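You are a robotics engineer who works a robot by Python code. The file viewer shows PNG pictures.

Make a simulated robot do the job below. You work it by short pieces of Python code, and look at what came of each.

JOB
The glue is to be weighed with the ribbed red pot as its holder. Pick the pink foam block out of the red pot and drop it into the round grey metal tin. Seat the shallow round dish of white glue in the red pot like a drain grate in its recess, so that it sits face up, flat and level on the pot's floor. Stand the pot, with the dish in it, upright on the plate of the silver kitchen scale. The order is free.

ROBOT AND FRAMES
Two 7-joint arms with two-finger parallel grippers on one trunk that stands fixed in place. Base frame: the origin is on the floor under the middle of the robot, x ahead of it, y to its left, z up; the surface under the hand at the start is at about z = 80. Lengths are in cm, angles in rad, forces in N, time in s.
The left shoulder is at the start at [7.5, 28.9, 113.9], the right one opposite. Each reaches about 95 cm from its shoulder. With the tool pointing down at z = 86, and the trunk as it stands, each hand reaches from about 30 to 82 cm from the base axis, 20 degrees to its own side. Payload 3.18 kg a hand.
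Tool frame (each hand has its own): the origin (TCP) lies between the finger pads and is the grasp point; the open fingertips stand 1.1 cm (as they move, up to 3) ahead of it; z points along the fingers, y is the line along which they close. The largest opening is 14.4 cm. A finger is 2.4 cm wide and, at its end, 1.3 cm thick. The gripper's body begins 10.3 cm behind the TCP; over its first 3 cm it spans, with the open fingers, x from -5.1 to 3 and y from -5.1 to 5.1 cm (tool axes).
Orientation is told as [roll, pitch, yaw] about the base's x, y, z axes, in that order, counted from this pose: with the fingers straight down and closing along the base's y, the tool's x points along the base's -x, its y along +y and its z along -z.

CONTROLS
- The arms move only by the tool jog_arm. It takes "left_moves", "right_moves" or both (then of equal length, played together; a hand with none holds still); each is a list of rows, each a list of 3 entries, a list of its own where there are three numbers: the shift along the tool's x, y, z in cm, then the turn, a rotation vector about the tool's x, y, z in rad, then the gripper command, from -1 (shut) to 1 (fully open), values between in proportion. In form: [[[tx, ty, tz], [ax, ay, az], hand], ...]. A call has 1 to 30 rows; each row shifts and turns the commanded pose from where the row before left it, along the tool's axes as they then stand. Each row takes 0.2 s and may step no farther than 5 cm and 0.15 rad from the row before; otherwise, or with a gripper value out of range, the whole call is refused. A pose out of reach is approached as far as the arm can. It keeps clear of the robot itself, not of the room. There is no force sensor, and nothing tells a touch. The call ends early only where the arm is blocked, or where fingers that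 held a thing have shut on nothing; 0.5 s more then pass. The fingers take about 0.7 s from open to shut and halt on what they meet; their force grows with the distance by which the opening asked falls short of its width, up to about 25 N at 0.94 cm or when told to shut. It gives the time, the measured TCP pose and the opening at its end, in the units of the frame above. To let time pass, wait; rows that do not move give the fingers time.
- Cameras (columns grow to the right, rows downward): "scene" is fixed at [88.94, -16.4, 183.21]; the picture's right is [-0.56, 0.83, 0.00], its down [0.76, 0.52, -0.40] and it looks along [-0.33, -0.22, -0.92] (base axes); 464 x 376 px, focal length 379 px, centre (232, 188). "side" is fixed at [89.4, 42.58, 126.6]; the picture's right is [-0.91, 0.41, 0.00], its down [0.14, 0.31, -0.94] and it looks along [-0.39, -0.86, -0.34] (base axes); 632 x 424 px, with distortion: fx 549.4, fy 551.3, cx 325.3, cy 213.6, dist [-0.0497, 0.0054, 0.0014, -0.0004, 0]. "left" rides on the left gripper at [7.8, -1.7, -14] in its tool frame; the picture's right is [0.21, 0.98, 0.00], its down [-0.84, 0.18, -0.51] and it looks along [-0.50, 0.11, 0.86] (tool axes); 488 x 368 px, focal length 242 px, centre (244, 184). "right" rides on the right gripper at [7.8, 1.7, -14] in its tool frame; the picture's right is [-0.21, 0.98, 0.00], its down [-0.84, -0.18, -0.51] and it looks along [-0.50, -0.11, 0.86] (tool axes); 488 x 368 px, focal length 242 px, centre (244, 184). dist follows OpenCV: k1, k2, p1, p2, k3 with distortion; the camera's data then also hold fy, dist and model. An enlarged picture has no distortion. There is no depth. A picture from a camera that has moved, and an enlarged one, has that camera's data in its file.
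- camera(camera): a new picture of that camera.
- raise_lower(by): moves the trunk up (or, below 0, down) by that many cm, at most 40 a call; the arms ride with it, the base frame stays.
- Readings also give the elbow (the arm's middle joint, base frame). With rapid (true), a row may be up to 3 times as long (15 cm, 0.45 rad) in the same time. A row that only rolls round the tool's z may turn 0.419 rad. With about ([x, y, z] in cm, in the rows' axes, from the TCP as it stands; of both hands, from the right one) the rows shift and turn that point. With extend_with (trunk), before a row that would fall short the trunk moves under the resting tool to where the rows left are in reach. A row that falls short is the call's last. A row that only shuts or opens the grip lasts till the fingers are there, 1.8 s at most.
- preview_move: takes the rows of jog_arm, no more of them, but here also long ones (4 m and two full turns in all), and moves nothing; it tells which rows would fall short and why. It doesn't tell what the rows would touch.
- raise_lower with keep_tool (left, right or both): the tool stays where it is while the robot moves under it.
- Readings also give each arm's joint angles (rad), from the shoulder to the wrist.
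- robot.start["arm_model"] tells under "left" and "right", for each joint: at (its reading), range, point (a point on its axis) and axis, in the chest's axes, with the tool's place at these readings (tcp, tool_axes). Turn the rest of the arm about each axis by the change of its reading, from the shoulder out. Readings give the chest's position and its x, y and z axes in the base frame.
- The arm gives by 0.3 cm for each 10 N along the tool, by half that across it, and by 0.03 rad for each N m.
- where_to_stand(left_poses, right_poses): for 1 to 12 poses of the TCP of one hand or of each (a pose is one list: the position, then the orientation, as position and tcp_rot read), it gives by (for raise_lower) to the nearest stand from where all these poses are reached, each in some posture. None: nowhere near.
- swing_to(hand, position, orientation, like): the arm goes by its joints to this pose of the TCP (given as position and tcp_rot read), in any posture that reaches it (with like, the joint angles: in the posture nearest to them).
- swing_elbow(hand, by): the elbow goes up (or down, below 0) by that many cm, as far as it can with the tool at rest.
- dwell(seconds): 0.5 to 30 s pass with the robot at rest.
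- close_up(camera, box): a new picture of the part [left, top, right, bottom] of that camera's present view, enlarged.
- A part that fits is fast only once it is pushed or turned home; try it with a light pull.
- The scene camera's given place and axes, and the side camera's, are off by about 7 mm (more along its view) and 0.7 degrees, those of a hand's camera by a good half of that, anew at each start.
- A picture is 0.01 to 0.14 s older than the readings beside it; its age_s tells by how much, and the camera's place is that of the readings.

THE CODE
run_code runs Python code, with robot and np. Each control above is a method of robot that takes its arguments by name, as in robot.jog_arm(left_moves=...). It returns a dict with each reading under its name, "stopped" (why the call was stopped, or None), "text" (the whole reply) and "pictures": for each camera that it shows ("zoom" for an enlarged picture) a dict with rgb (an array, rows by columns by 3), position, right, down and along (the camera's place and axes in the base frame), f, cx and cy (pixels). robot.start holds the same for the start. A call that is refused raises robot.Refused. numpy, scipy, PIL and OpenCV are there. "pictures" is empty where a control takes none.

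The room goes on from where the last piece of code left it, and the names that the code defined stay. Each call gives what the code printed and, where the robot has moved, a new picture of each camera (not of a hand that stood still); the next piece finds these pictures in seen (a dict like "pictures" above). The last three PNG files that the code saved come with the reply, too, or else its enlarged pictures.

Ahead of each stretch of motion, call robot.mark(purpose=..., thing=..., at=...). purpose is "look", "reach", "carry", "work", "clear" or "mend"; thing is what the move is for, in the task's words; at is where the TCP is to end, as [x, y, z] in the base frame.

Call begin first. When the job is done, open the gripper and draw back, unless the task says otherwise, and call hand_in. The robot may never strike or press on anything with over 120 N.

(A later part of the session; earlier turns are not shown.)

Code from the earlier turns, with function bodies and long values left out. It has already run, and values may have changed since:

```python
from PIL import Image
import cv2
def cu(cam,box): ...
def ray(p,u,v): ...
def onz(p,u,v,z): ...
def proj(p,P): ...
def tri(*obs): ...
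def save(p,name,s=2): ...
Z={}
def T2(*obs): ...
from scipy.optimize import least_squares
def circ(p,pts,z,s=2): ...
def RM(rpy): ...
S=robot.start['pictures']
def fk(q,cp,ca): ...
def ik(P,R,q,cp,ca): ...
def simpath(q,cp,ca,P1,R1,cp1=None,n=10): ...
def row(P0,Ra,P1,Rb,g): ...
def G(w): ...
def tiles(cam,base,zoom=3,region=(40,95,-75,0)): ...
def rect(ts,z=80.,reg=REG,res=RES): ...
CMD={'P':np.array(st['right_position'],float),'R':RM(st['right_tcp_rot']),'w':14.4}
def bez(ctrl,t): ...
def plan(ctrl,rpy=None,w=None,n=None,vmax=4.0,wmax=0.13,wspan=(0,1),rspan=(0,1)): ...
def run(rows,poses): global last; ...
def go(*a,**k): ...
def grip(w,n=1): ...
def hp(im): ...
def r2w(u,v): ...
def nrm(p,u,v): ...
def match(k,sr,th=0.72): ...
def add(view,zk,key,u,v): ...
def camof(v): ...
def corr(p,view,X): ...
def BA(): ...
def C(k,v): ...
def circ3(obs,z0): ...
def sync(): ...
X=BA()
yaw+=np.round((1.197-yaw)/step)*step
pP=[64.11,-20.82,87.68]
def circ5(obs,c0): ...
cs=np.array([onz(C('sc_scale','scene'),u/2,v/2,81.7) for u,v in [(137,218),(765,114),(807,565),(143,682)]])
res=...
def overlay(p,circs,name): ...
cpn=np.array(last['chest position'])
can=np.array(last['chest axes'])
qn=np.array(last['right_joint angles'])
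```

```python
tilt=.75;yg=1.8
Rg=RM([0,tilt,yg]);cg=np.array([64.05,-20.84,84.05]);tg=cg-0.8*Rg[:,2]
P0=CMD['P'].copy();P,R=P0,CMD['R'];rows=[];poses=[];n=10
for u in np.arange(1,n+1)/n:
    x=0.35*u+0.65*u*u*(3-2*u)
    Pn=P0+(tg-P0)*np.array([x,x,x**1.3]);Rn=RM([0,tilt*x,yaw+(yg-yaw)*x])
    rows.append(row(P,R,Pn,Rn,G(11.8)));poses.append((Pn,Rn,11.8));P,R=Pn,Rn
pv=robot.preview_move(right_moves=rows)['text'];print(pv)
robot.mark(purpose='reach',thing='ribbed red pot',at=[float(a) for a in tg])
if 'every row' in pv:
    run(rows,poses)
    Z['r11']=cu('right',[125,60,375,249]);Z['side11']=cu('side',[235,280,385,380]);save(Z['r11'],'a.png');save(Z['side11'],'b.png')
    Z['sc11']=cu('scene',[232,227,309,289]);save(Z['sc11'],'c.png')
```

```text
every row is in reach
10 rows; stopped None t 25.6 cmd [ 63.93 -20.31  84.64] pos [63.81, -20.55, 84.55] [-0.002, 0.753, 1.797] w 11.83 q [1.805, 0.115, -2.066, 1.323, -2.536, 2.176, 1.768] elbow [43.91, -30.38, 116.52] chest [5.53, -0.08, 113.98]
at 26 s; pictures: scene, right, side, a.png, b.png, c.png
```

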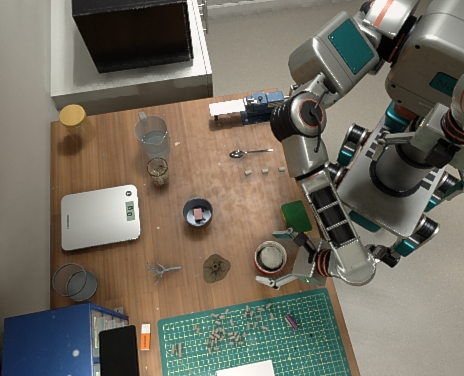

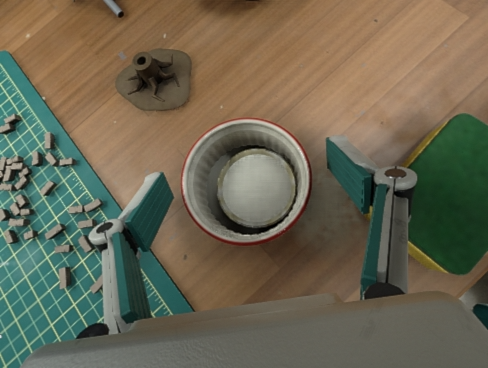

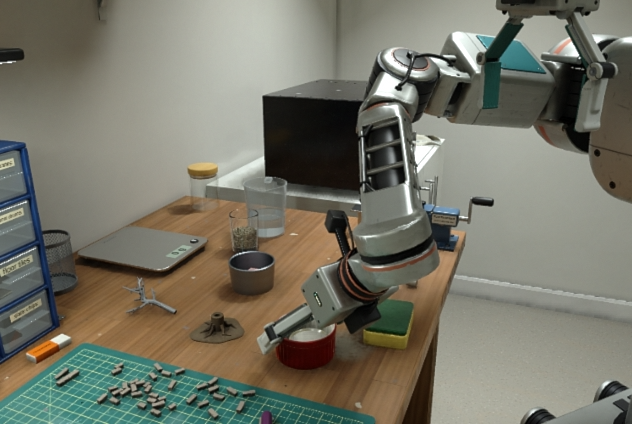

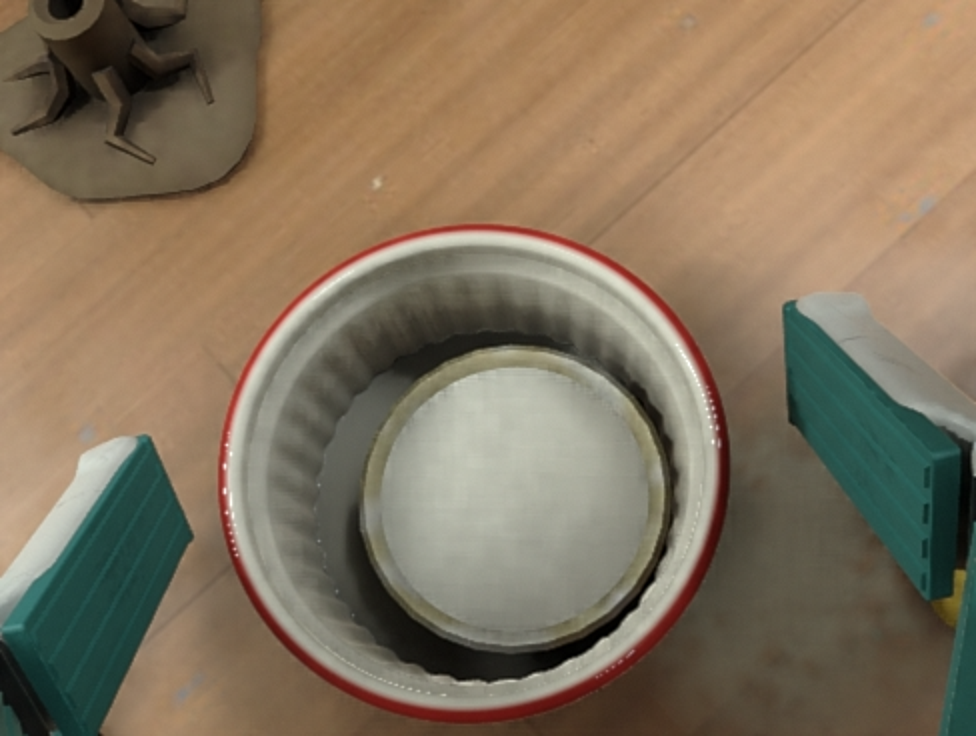

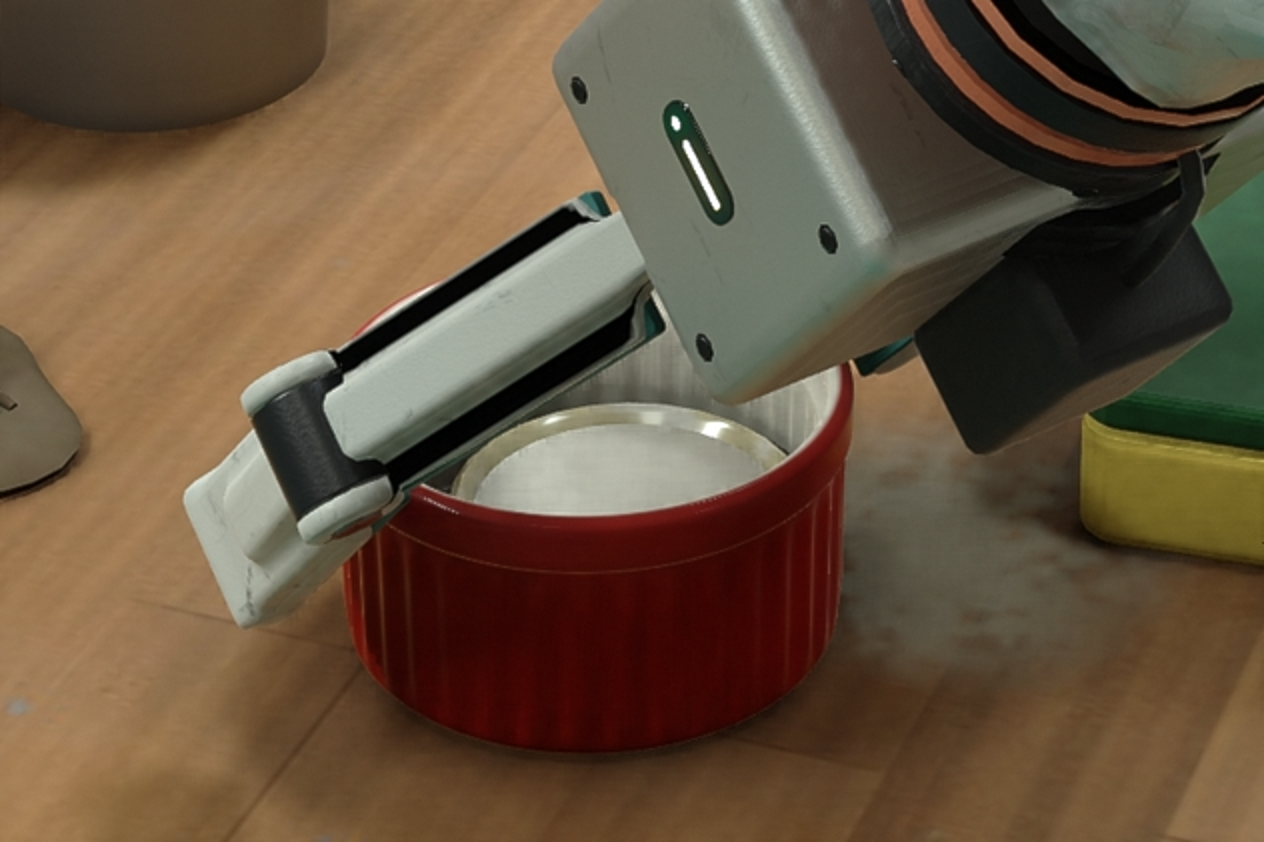

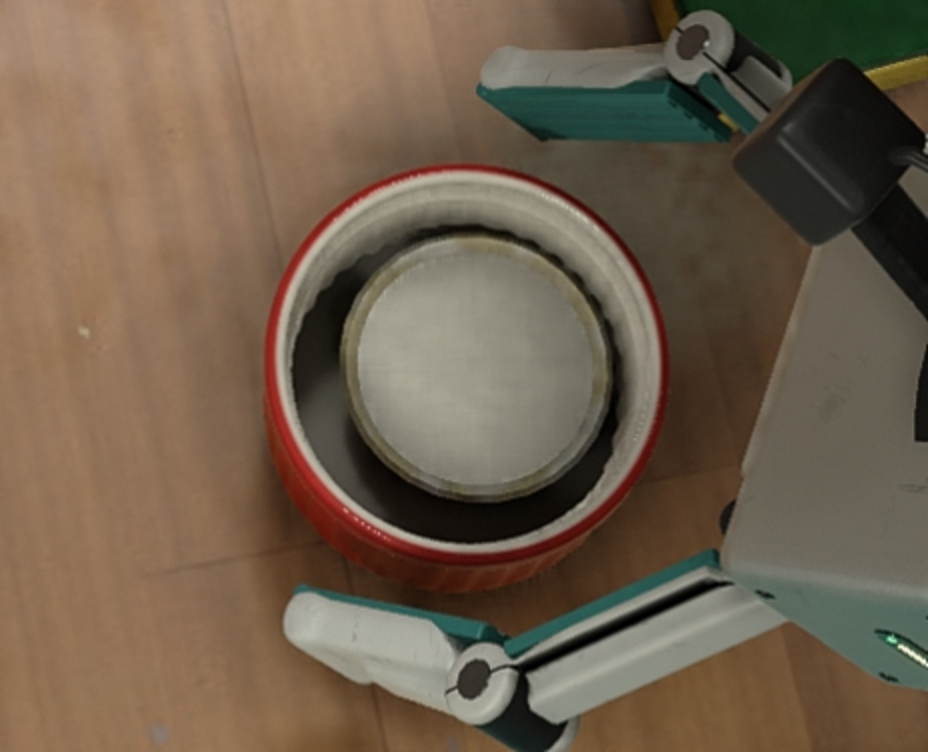

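```python
grip(7.7)
stg=last
Z['r12']=cu('right',[125,60,375,249]);save(Z['r12'],'a.png');Z['sc12']=cu('scene',[232,227,309,289]);save(Z['sc12'],'b.png')
ys=2.6;Rs=RM([0,tilt,ys])
rel=RM(stg['right_tcp_rot']).T@(np.array([63.97,-20.86,79.85])-stg['right_position']);print(rel)
goal=np.array([81.3,-67.75,81.70]);ts_=goal-Rs@rel;print(ts_)
P0=CMD['P'].copy();end=ts_+[0,0,2.0]
rows,poses=plan([P0+[0,0,12],P0+[1,-2,15],P0+[10,-24,12],ts_+[-1,3,12],ts_+[0,0,11],end],[0,tilt,ys],vmax=3.4,rspan=(.06,.85))
q=np.array(last['right_joint angles'])
for p,r,w in poses:
    q,e=ik(p,r,q,cpn,can);pts=fk(q,cpn,can)[2];print('pot',p+r@rel,'elbow',pts[3],'wrist',pts[5],round(e,2))
print(robot.preview_move(right_moves=rows)['text'])
```

```text
1 rows; stopped None t 26.5 cmd [ 63.93 -20.31  84.64] pos [63.81, -20.54, 84.57] [-0.006, 0.753, 1.795] w 8.84 q [1.805, 0.115, -2.066, 1.325, -2.538, 2.176, 1.77] elbow [43.91, -30.38, 116.52] chest [5.53, -0.08, 113.98]
[-2.97 -0.06  3.68]
[ 80.98 -67.63  86.42]
pot [ 64.07 -20.63  80.99] elbow [ 43.85 -30.24 117.11] wrist [ 60.04  -3.65 104.07] 0.0
pot [ 64.09 -20.68  82.42] elbow [ 43.74 -30.4  118.13] wrist [ 60.06  -3.71 105.51] 0.0
pot [ 64.17 -20.85  84.17] elbow [ 43.55 -30.75 119.4 ] wrist [ 60.01  -3.91 107.26] 0.0
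pot [ 64.39 -21.33  86.17] elbow [ 43.23 -31.59 120.92] wrist [ 59.66  -4.53 109.26] 0.0
pot [ 64.85 -22.4   88.17] elbow [ 42.78 -32.9  122.4 ] wrist [ 59.5   -5.79 111.26] 0.0
pot [ 65.6  -24.21  89.81] elbow [ 42.22 -34.75 123.55] wrist [ 59.57  -7.84 112.89] 0.0
pot [ 66.54 -26.56  90.93] elbow [ 41.56 -36.95 124.26] wrist [ 59.79 -10.47 114.01] 0.0
pot [ 67.59 -29.2   91.66] elbow [ 40.8  -39.33 124.61] wrist [ 60.08 -13.45 114.75] 0.0
pot [ 68.69 -32.04  92.15] elbow [ 39.92 -41.77 124.67] wrist [ 60.41 -16.68 115.23] 0.0
pot [ 69.82 -35.01  92.46] elbow [ 38.91 -44.2  124.5 ] wrist [ 60.76 -20.09 115.55] 0.0
pot [ 70.97 -38.06  92.66] elbow [ 37.8  -46.53 124.13] wrist [ 61.14 -23.64 115.74] 0.0
pot [ 72.12 -41.16  92.76] elbow [ 36.62 -48.69 123.58] wrist [ 61.53 -27.29 115.85] 0.0
pot [ 73.26 -44.29  92.79] elbow [ 35.43 -50.64 122.92] wrist [ 61.95 -31.01 115.88] 0.0
pot [ 74.38 -47.41  92.77] elbow [ 34.28 -52.33 122.17] wrist [ 62.38 -34.74 115.85] 0.0
pot [ 75.48 -50.48  92.68] elbow [ 33.25 -53.71 121.38] wrist [ 62.82 -38.47 115.76] 0.0
pot [ 76.53 -53.48  92.53] elbow [ 32.4  -54.79 120.59] wrist [ 63.27 -42.13 115.61] 0.0
pot [ 77.53 -56.38  92.29] elbow [ 31.77 -55.57 119.8 ] wrist [ 63.73 -45.7  115.38] 0.0
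pot [ 78.47 -59.14  91.95] elbow [ 31.4  -56.06 119.02] wrist [ 64.18 -49.12 115.04] 0.0
pot [ 79.34 -61.71  91.45] elbow [ 31.3  -56.29 118.21] wrist [ 64.61 -52.34 114.53] 0.0
pot [ 80.1  -64.03  90.69] elbow [ 31.58 -56.17 117.36] wrist [ 65.11 -55.09 113.77] 0.0
pot [ 80.72 -65.93  89.51] elbow [ 32.23 -55.69 116.44] wrist [ 65.73 -56.99 112.59] 0.0
pot [ 81.1  -67.11  87.89] elbow [ 32.79 -55.25 115.42] wrist [ 66.1  -58.17 110.97] 0.0
pot [ 81.25 -67.59  86.2 ] elbow [ 33.13 -54.96 114.52] wrist [ 66.26 -58.65 109.28] 0.0
pot [ 81.29 -67.73  84.77] elbow [ 33.33 -54.76 113.8 ] wrist [ 66.3  -58.79 107.85] 0.0
pot [ 81.3  -67.75  83.7 ] elbow [ 33.47 -54.63 113.27] wrist [ 66.31 -58.81 106.78] 0.0
every row is in reach
at 27 s; pictures: scene, right, side, a.png, b.png
```

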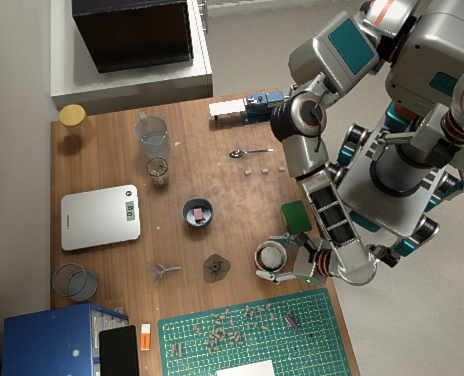

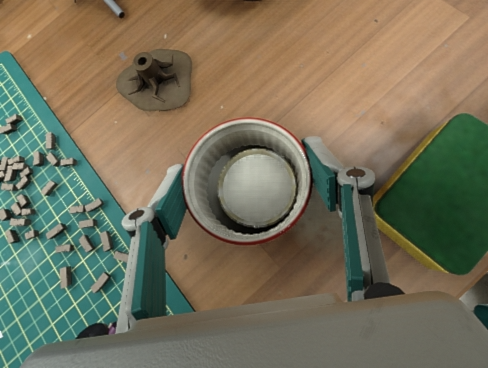

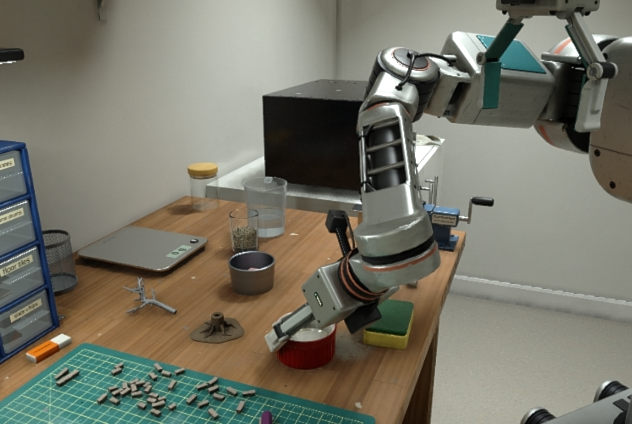

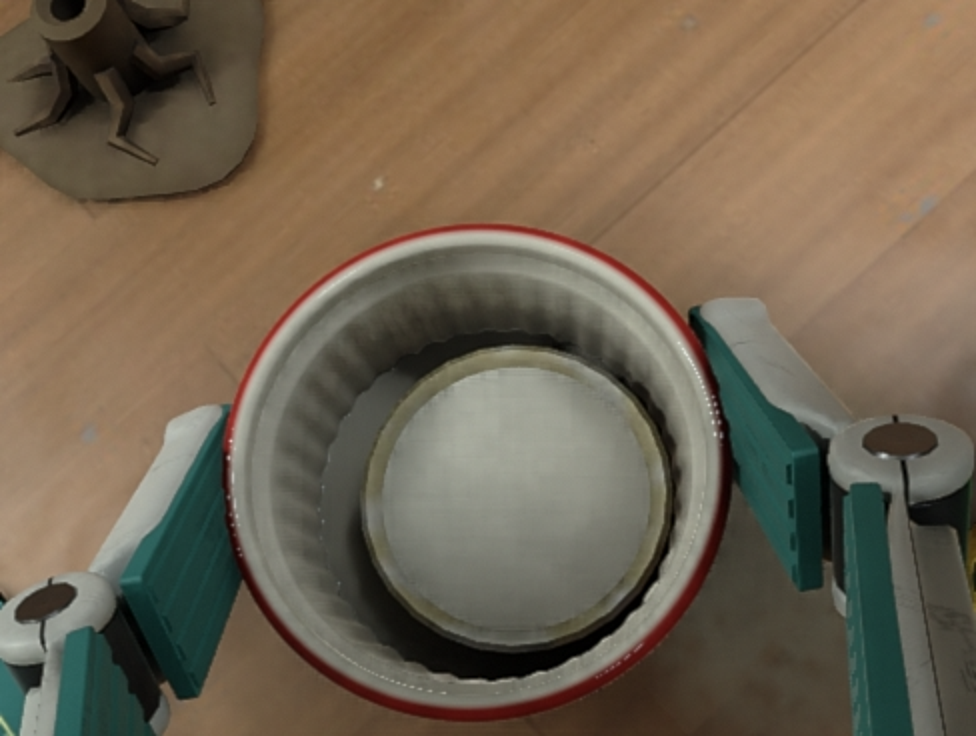

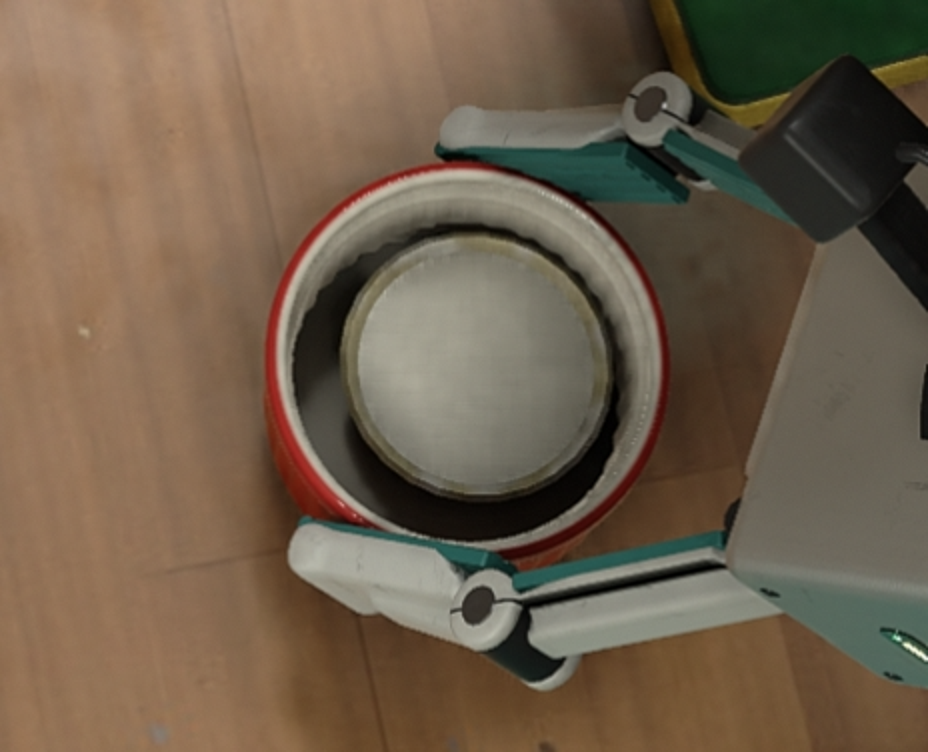

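```python
robot.mark(purpose='carry',thing='ribbed red pot',at=[float(a) for a in ts_])
run(rows,poses)
Z['r13']=cu('right',[125,60,375,249]);save(Z['r13'],'a.png');Z['side13']=cu('side',[65,175,225,282]);save(Z['side13'],'b.png')
Z['sc13']=cu('scene',[50,170,150,260]);save(Z['sc13'],'c.png')
```

```text
25 rows; stopped None t 32.1 cmd [ 80.98 -67.63  88.42] pos [80.63, -67.7, 88.5] [0.007, 0.752, 2.603] w 8.84 q [1.695, 0.873, -1.845, 0.862, -2.138, 0.88, 0.55] elbow [33.36, -54.7, 113.32] chest [5.55, -0.1, 113.98]
at 32 s; pictures: scene, right, side, a.png, b.png, c.png
```

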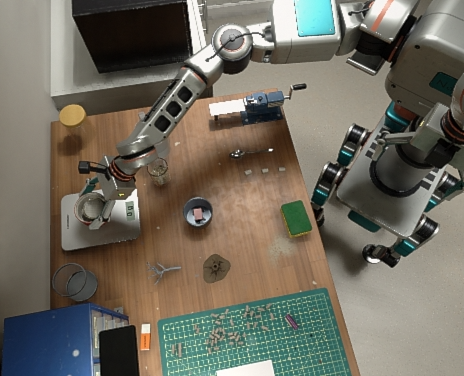

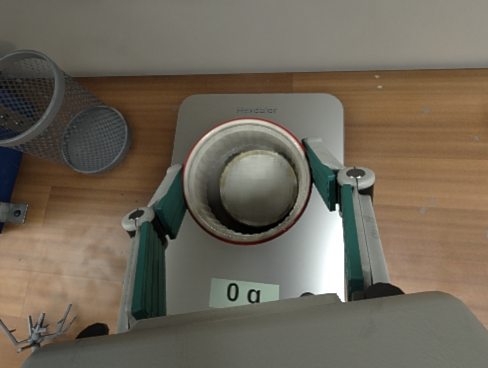

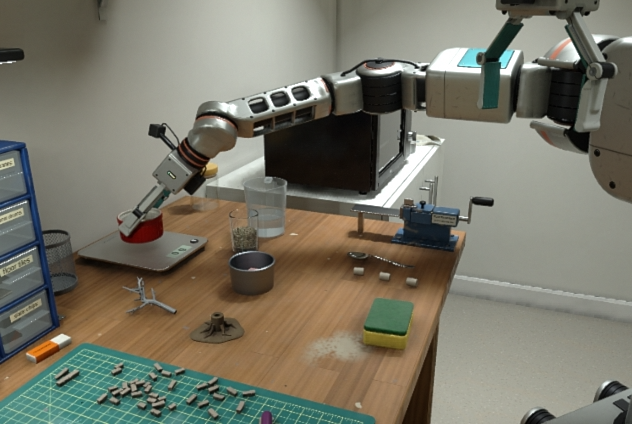

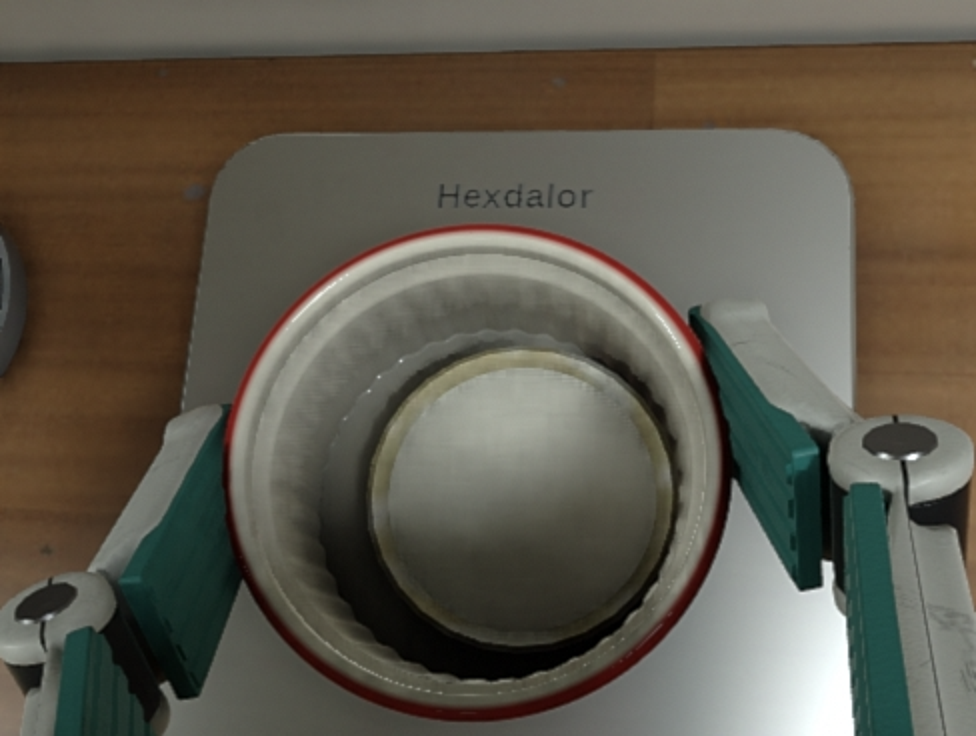

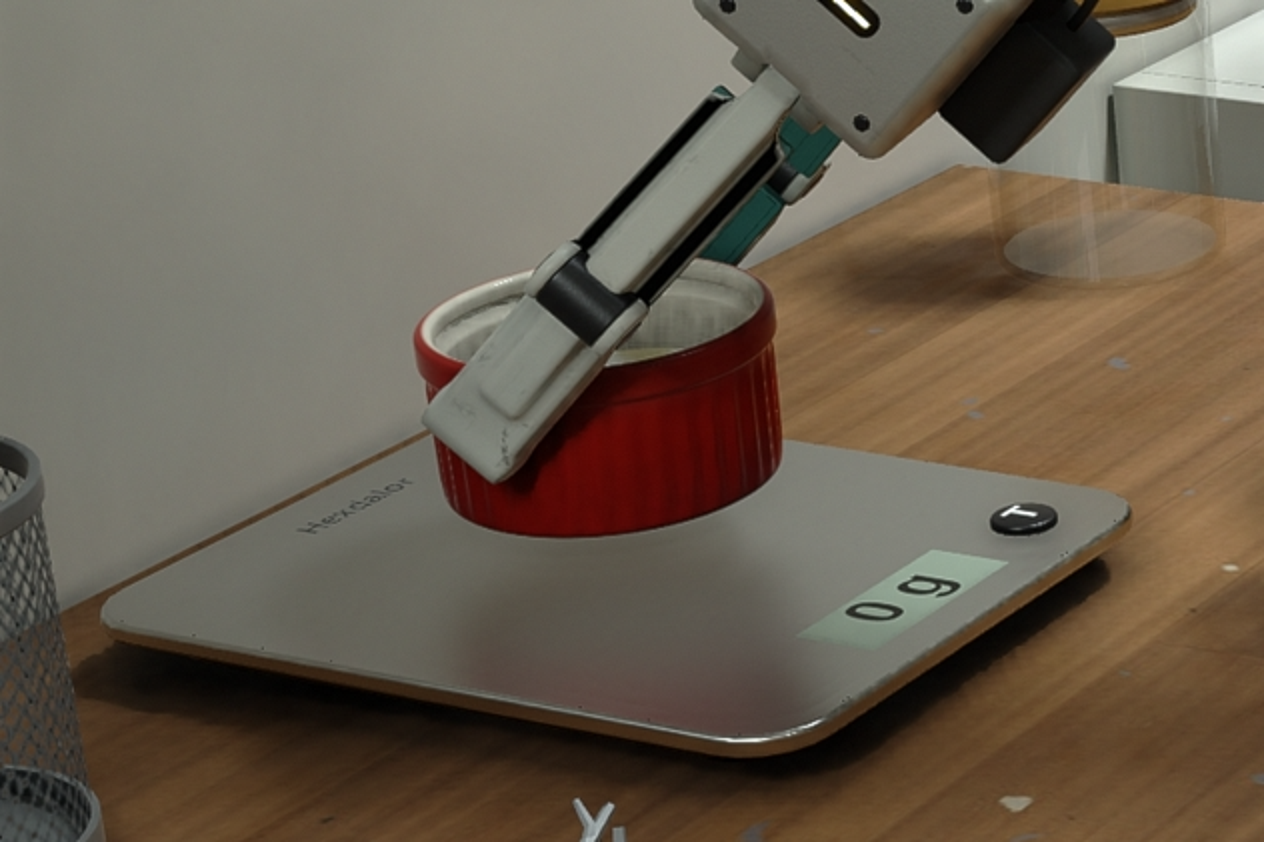

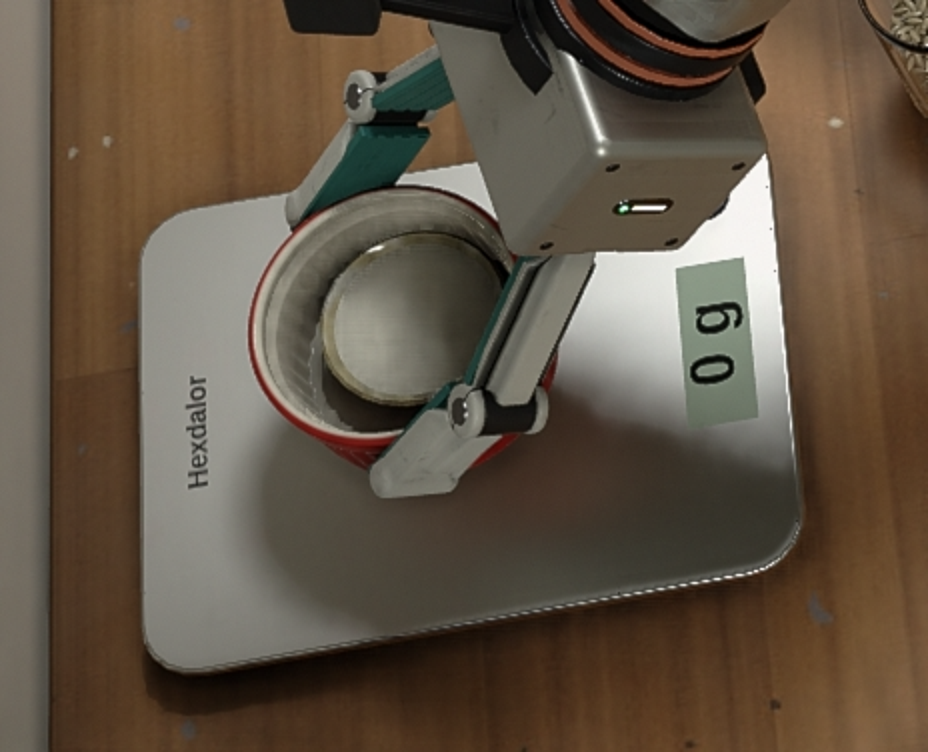

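```python
tP=CMD['P']+[0.2,0,-2.1]
robot.mark(purpose='carry',thing='ribbed red pot',at=[float(a) for a in tP])
go([tP],n=5)
Z['side14']=cu('side',[65,175,225,282]);save(Z['side14'],'b.png')
```

```text
5 rows; stopped None t 33.4 cmd [ 81.18 -67.63  86.32] pos [80.93, -67.79, 86.52] [0.005, 0.752, 2.6] w 8.84 q [1.674, 0.845, -1.887, 0.82, -2.093, 0.822, 0.574] elbow [33.9, -54.06, 112.39] chest [5.53, -0.09, 114.02]
at 33 s; pictures: scene, right, side, b.png
```

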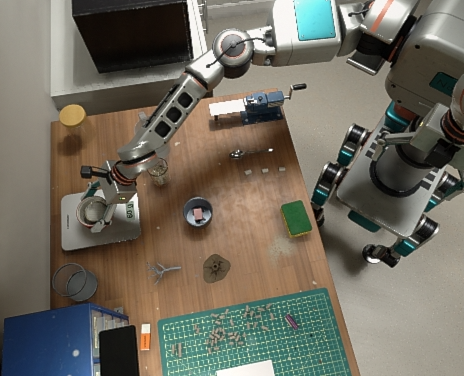

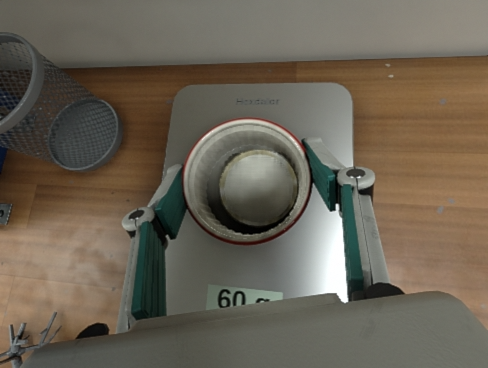

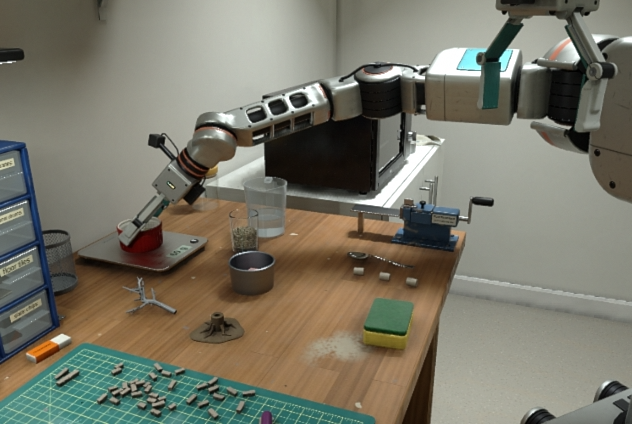

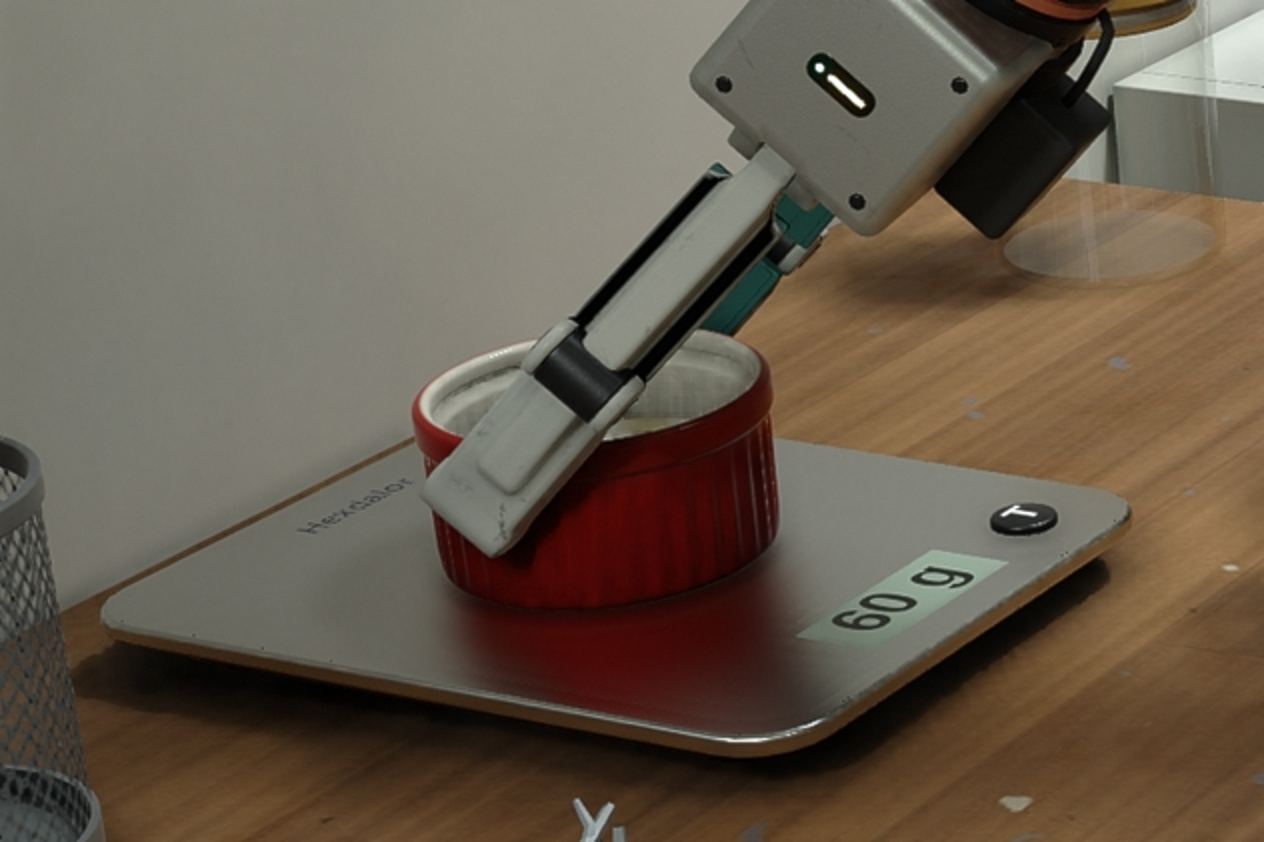

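```python
back=CMD['P']+np.array([-7.7,4.6,14.])
robot.mark(purpose='clear',thing='ribbed red pot',at=[float(a) for a in back])
r=grip(12.5)
if r['right_gripper_width']>12: go([back],vmax=3.5)
Z['side15']=cu('side',[65,175,225,282]);save(Z['side15'],'a.png')
Z['sc15']=cu('scene',[55,178,148,254]);save(Z['sc15'],'b.png')
Z['sc16']=cu('scene',[160,181,237,243]);save(Z['sc16'],'c.png')
```

```text
1 rows; stopped None t 34.1 cmd [ 81.18 -67.63  86.32] pos [81.11, -67.85, 86.33] [0.005, 0.752, 2.6] w 12.46 q [1.67, 0.843, -1.885, 0.817, -2.091, 0.82, 0.576] elbow [33.74, -53.86, 112.1] chest [5.51, -0.08, 114.02]
7 rows; stopped None t 36.0 cmd [ 73.48 -63.03 100.32] pos [73.38, -63.22, 100.39] [0.0, 0.749, 2.599] w 12.46 q [2.042, 1.11, -1.941, 1.407, -2.358, 1.246, 0.634] elbow [25.85, -60.38, 119.35] chest [5.51, -0.08, 114.01]
at 36 s; pictures: scene, right, side, a.png, b.png, c.png
```

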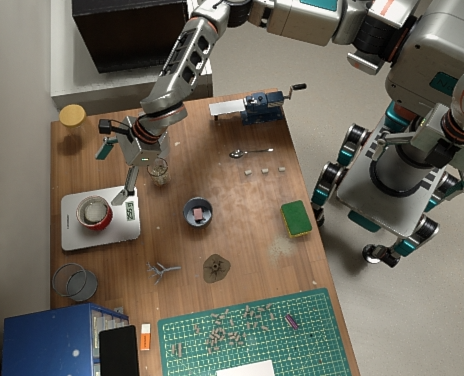

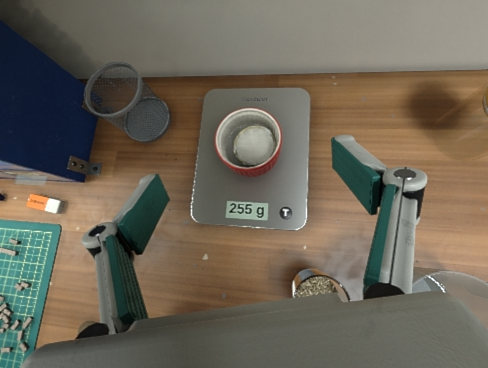

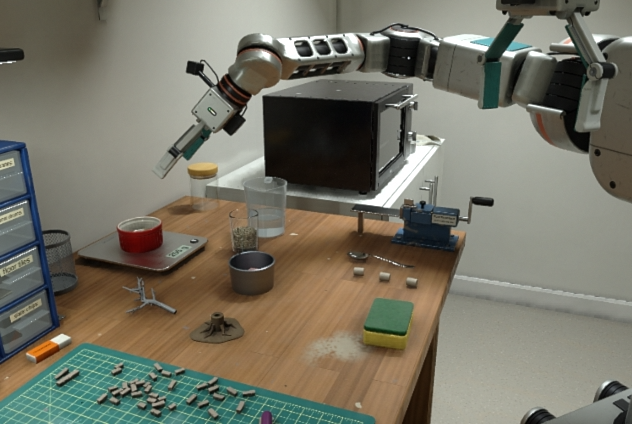

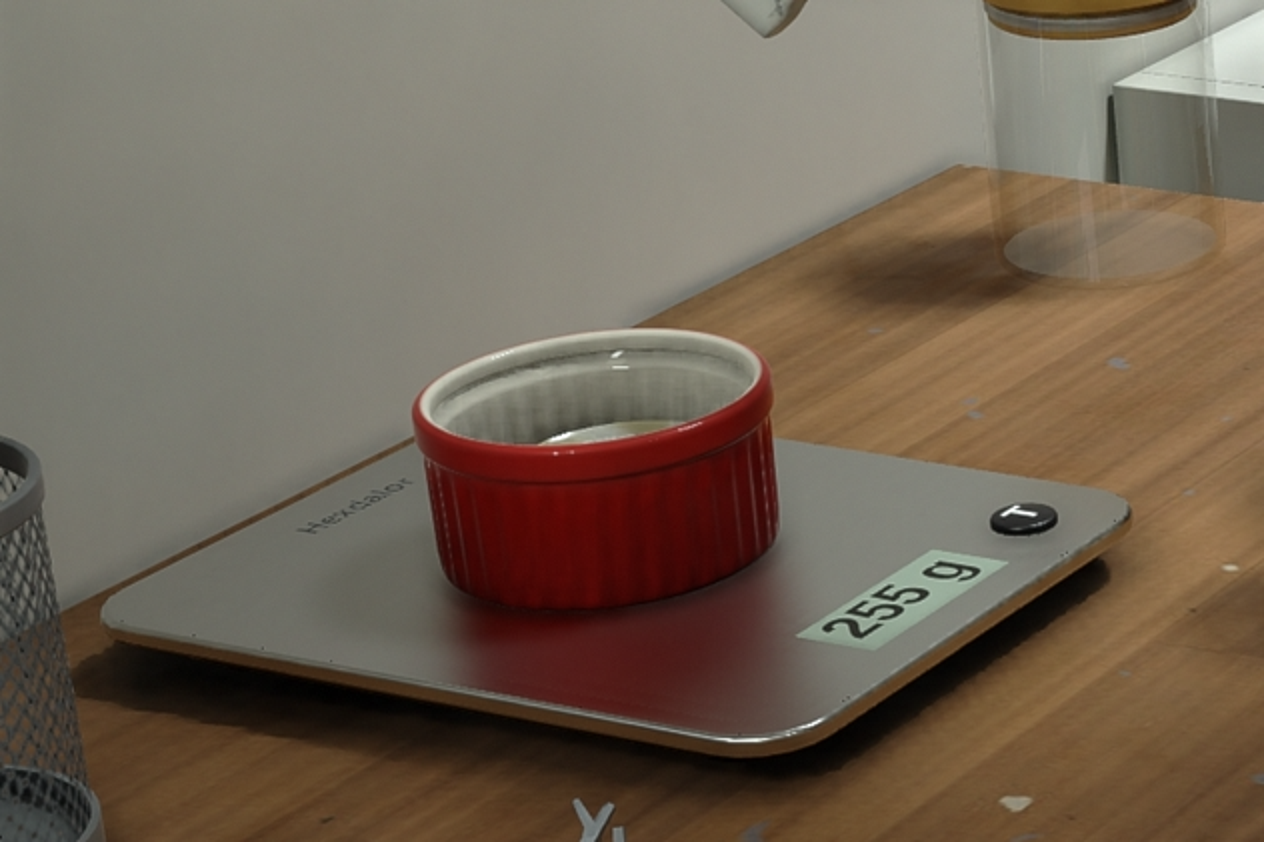

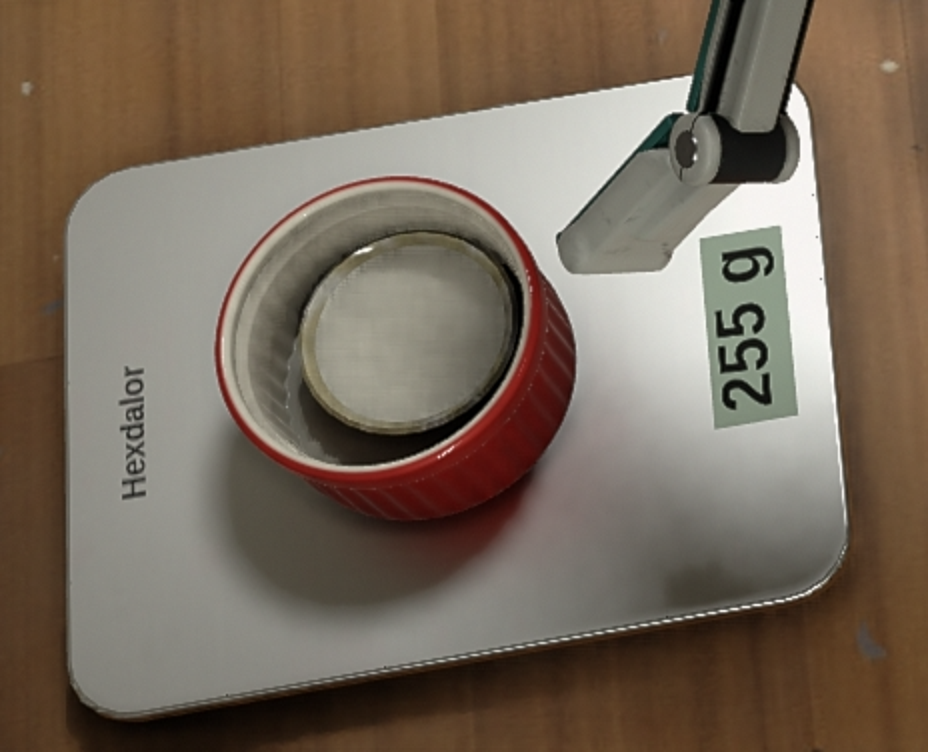

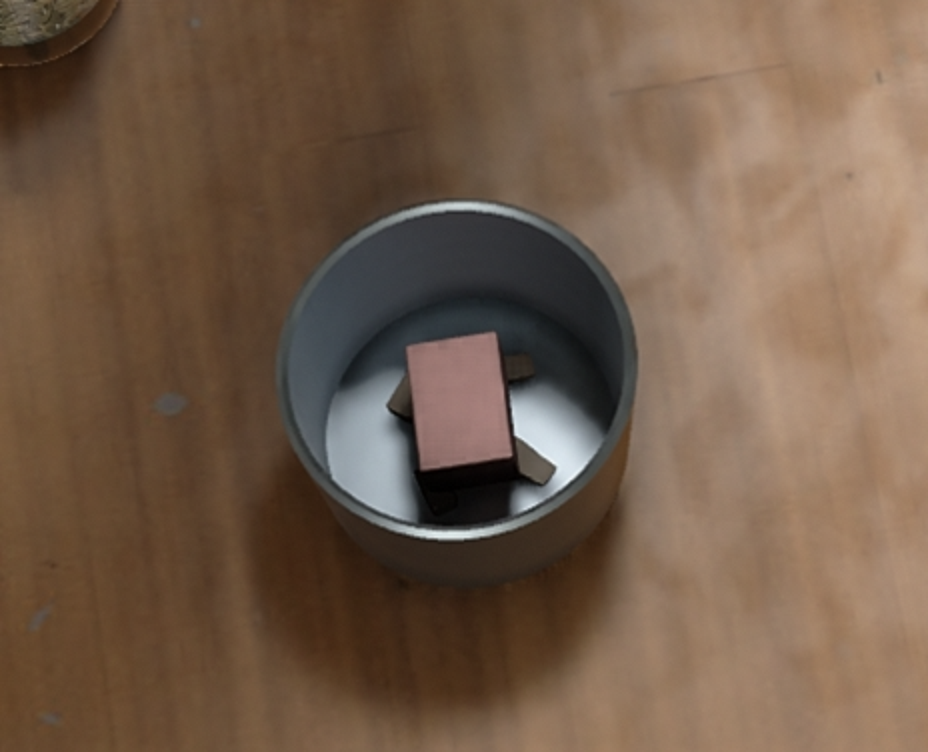

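```python
Z['r15']=cu('right',[198,103,300,180])
c,e=circ(C('sc15','scene'),[(301,342),(417,231),(517,315),(396,435),(337,262),(335,413)],83.98);print(c,e)
print(circ(C('sc15','scene'),[(222,345),(395,180),(532,300),(355,472)],86.39))
overlay(C('r15','x'),[[c[0],c[1],83.98,3.1]],'a.png');overlay(C('side15','side'),[[c[0],c[1],83.98,3.1]],'b.png')
```

```text
[ 80.75 -68.28   3.06] 0.07
(array([ 81.3 , -67.89,   4.28]), np.float64(0.03))
at 36 s; pictures: a.png, b.png
```

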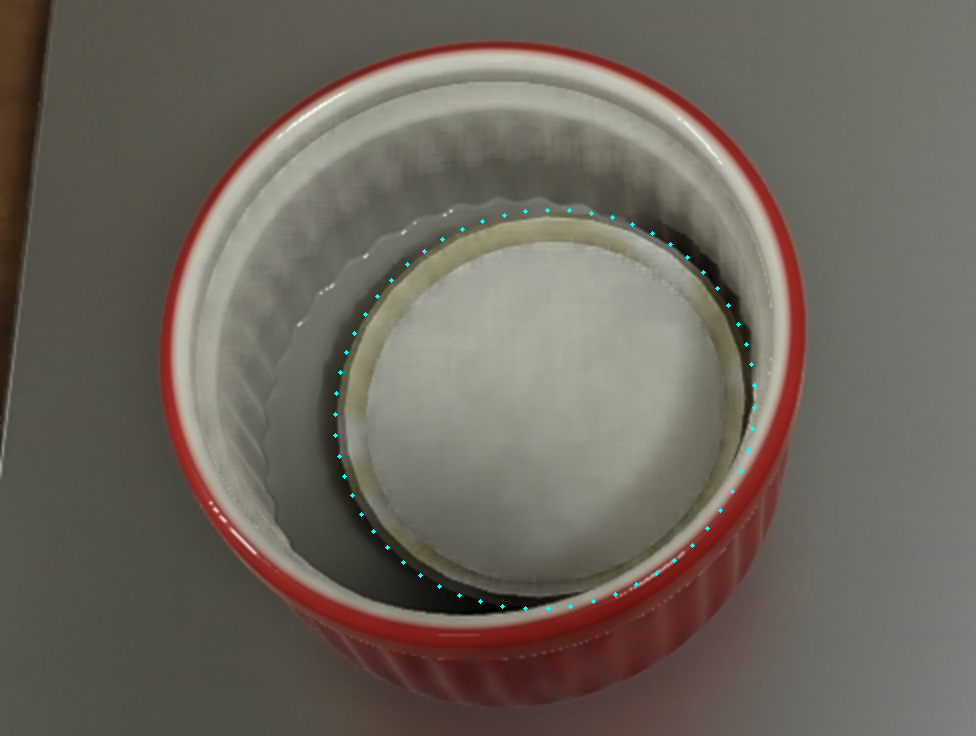

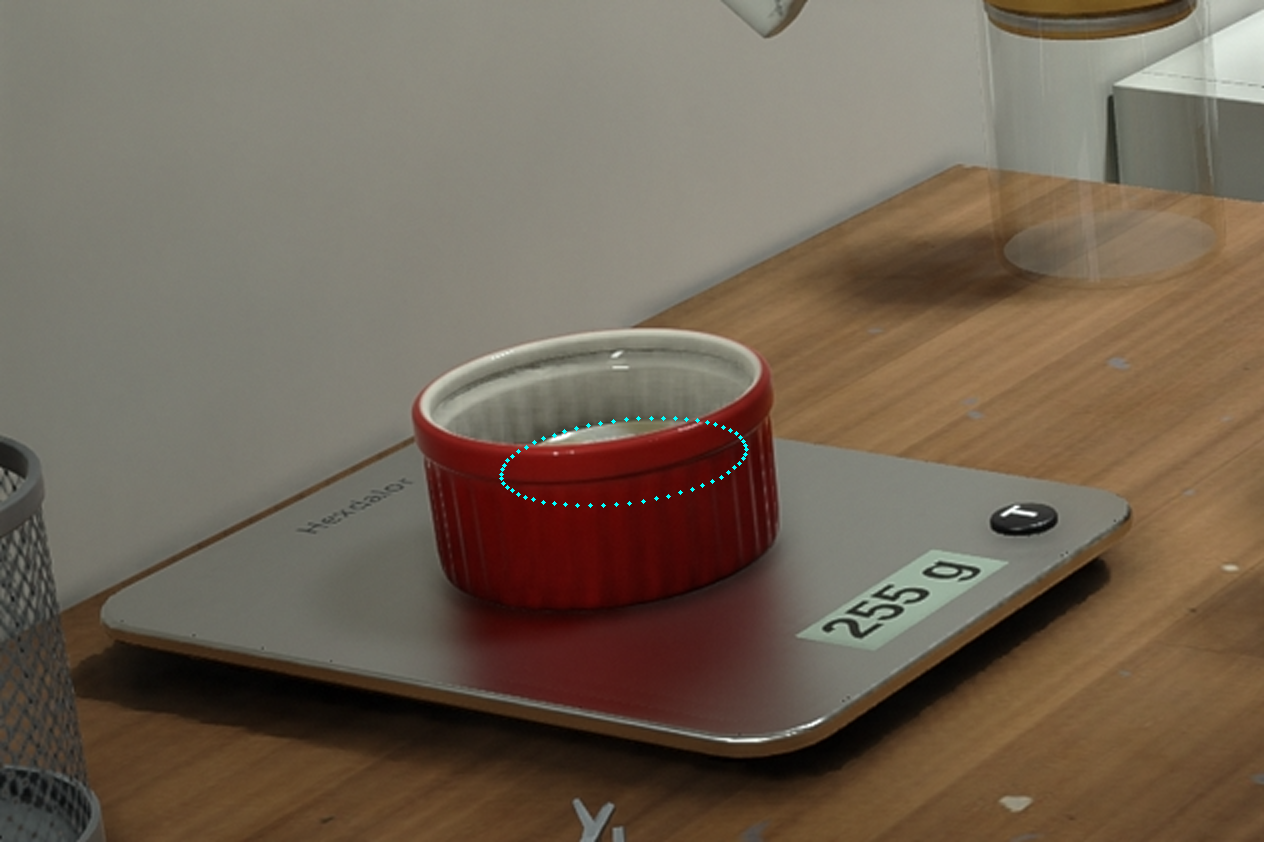

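Request:
hand_in()

```text
Handed in.
```

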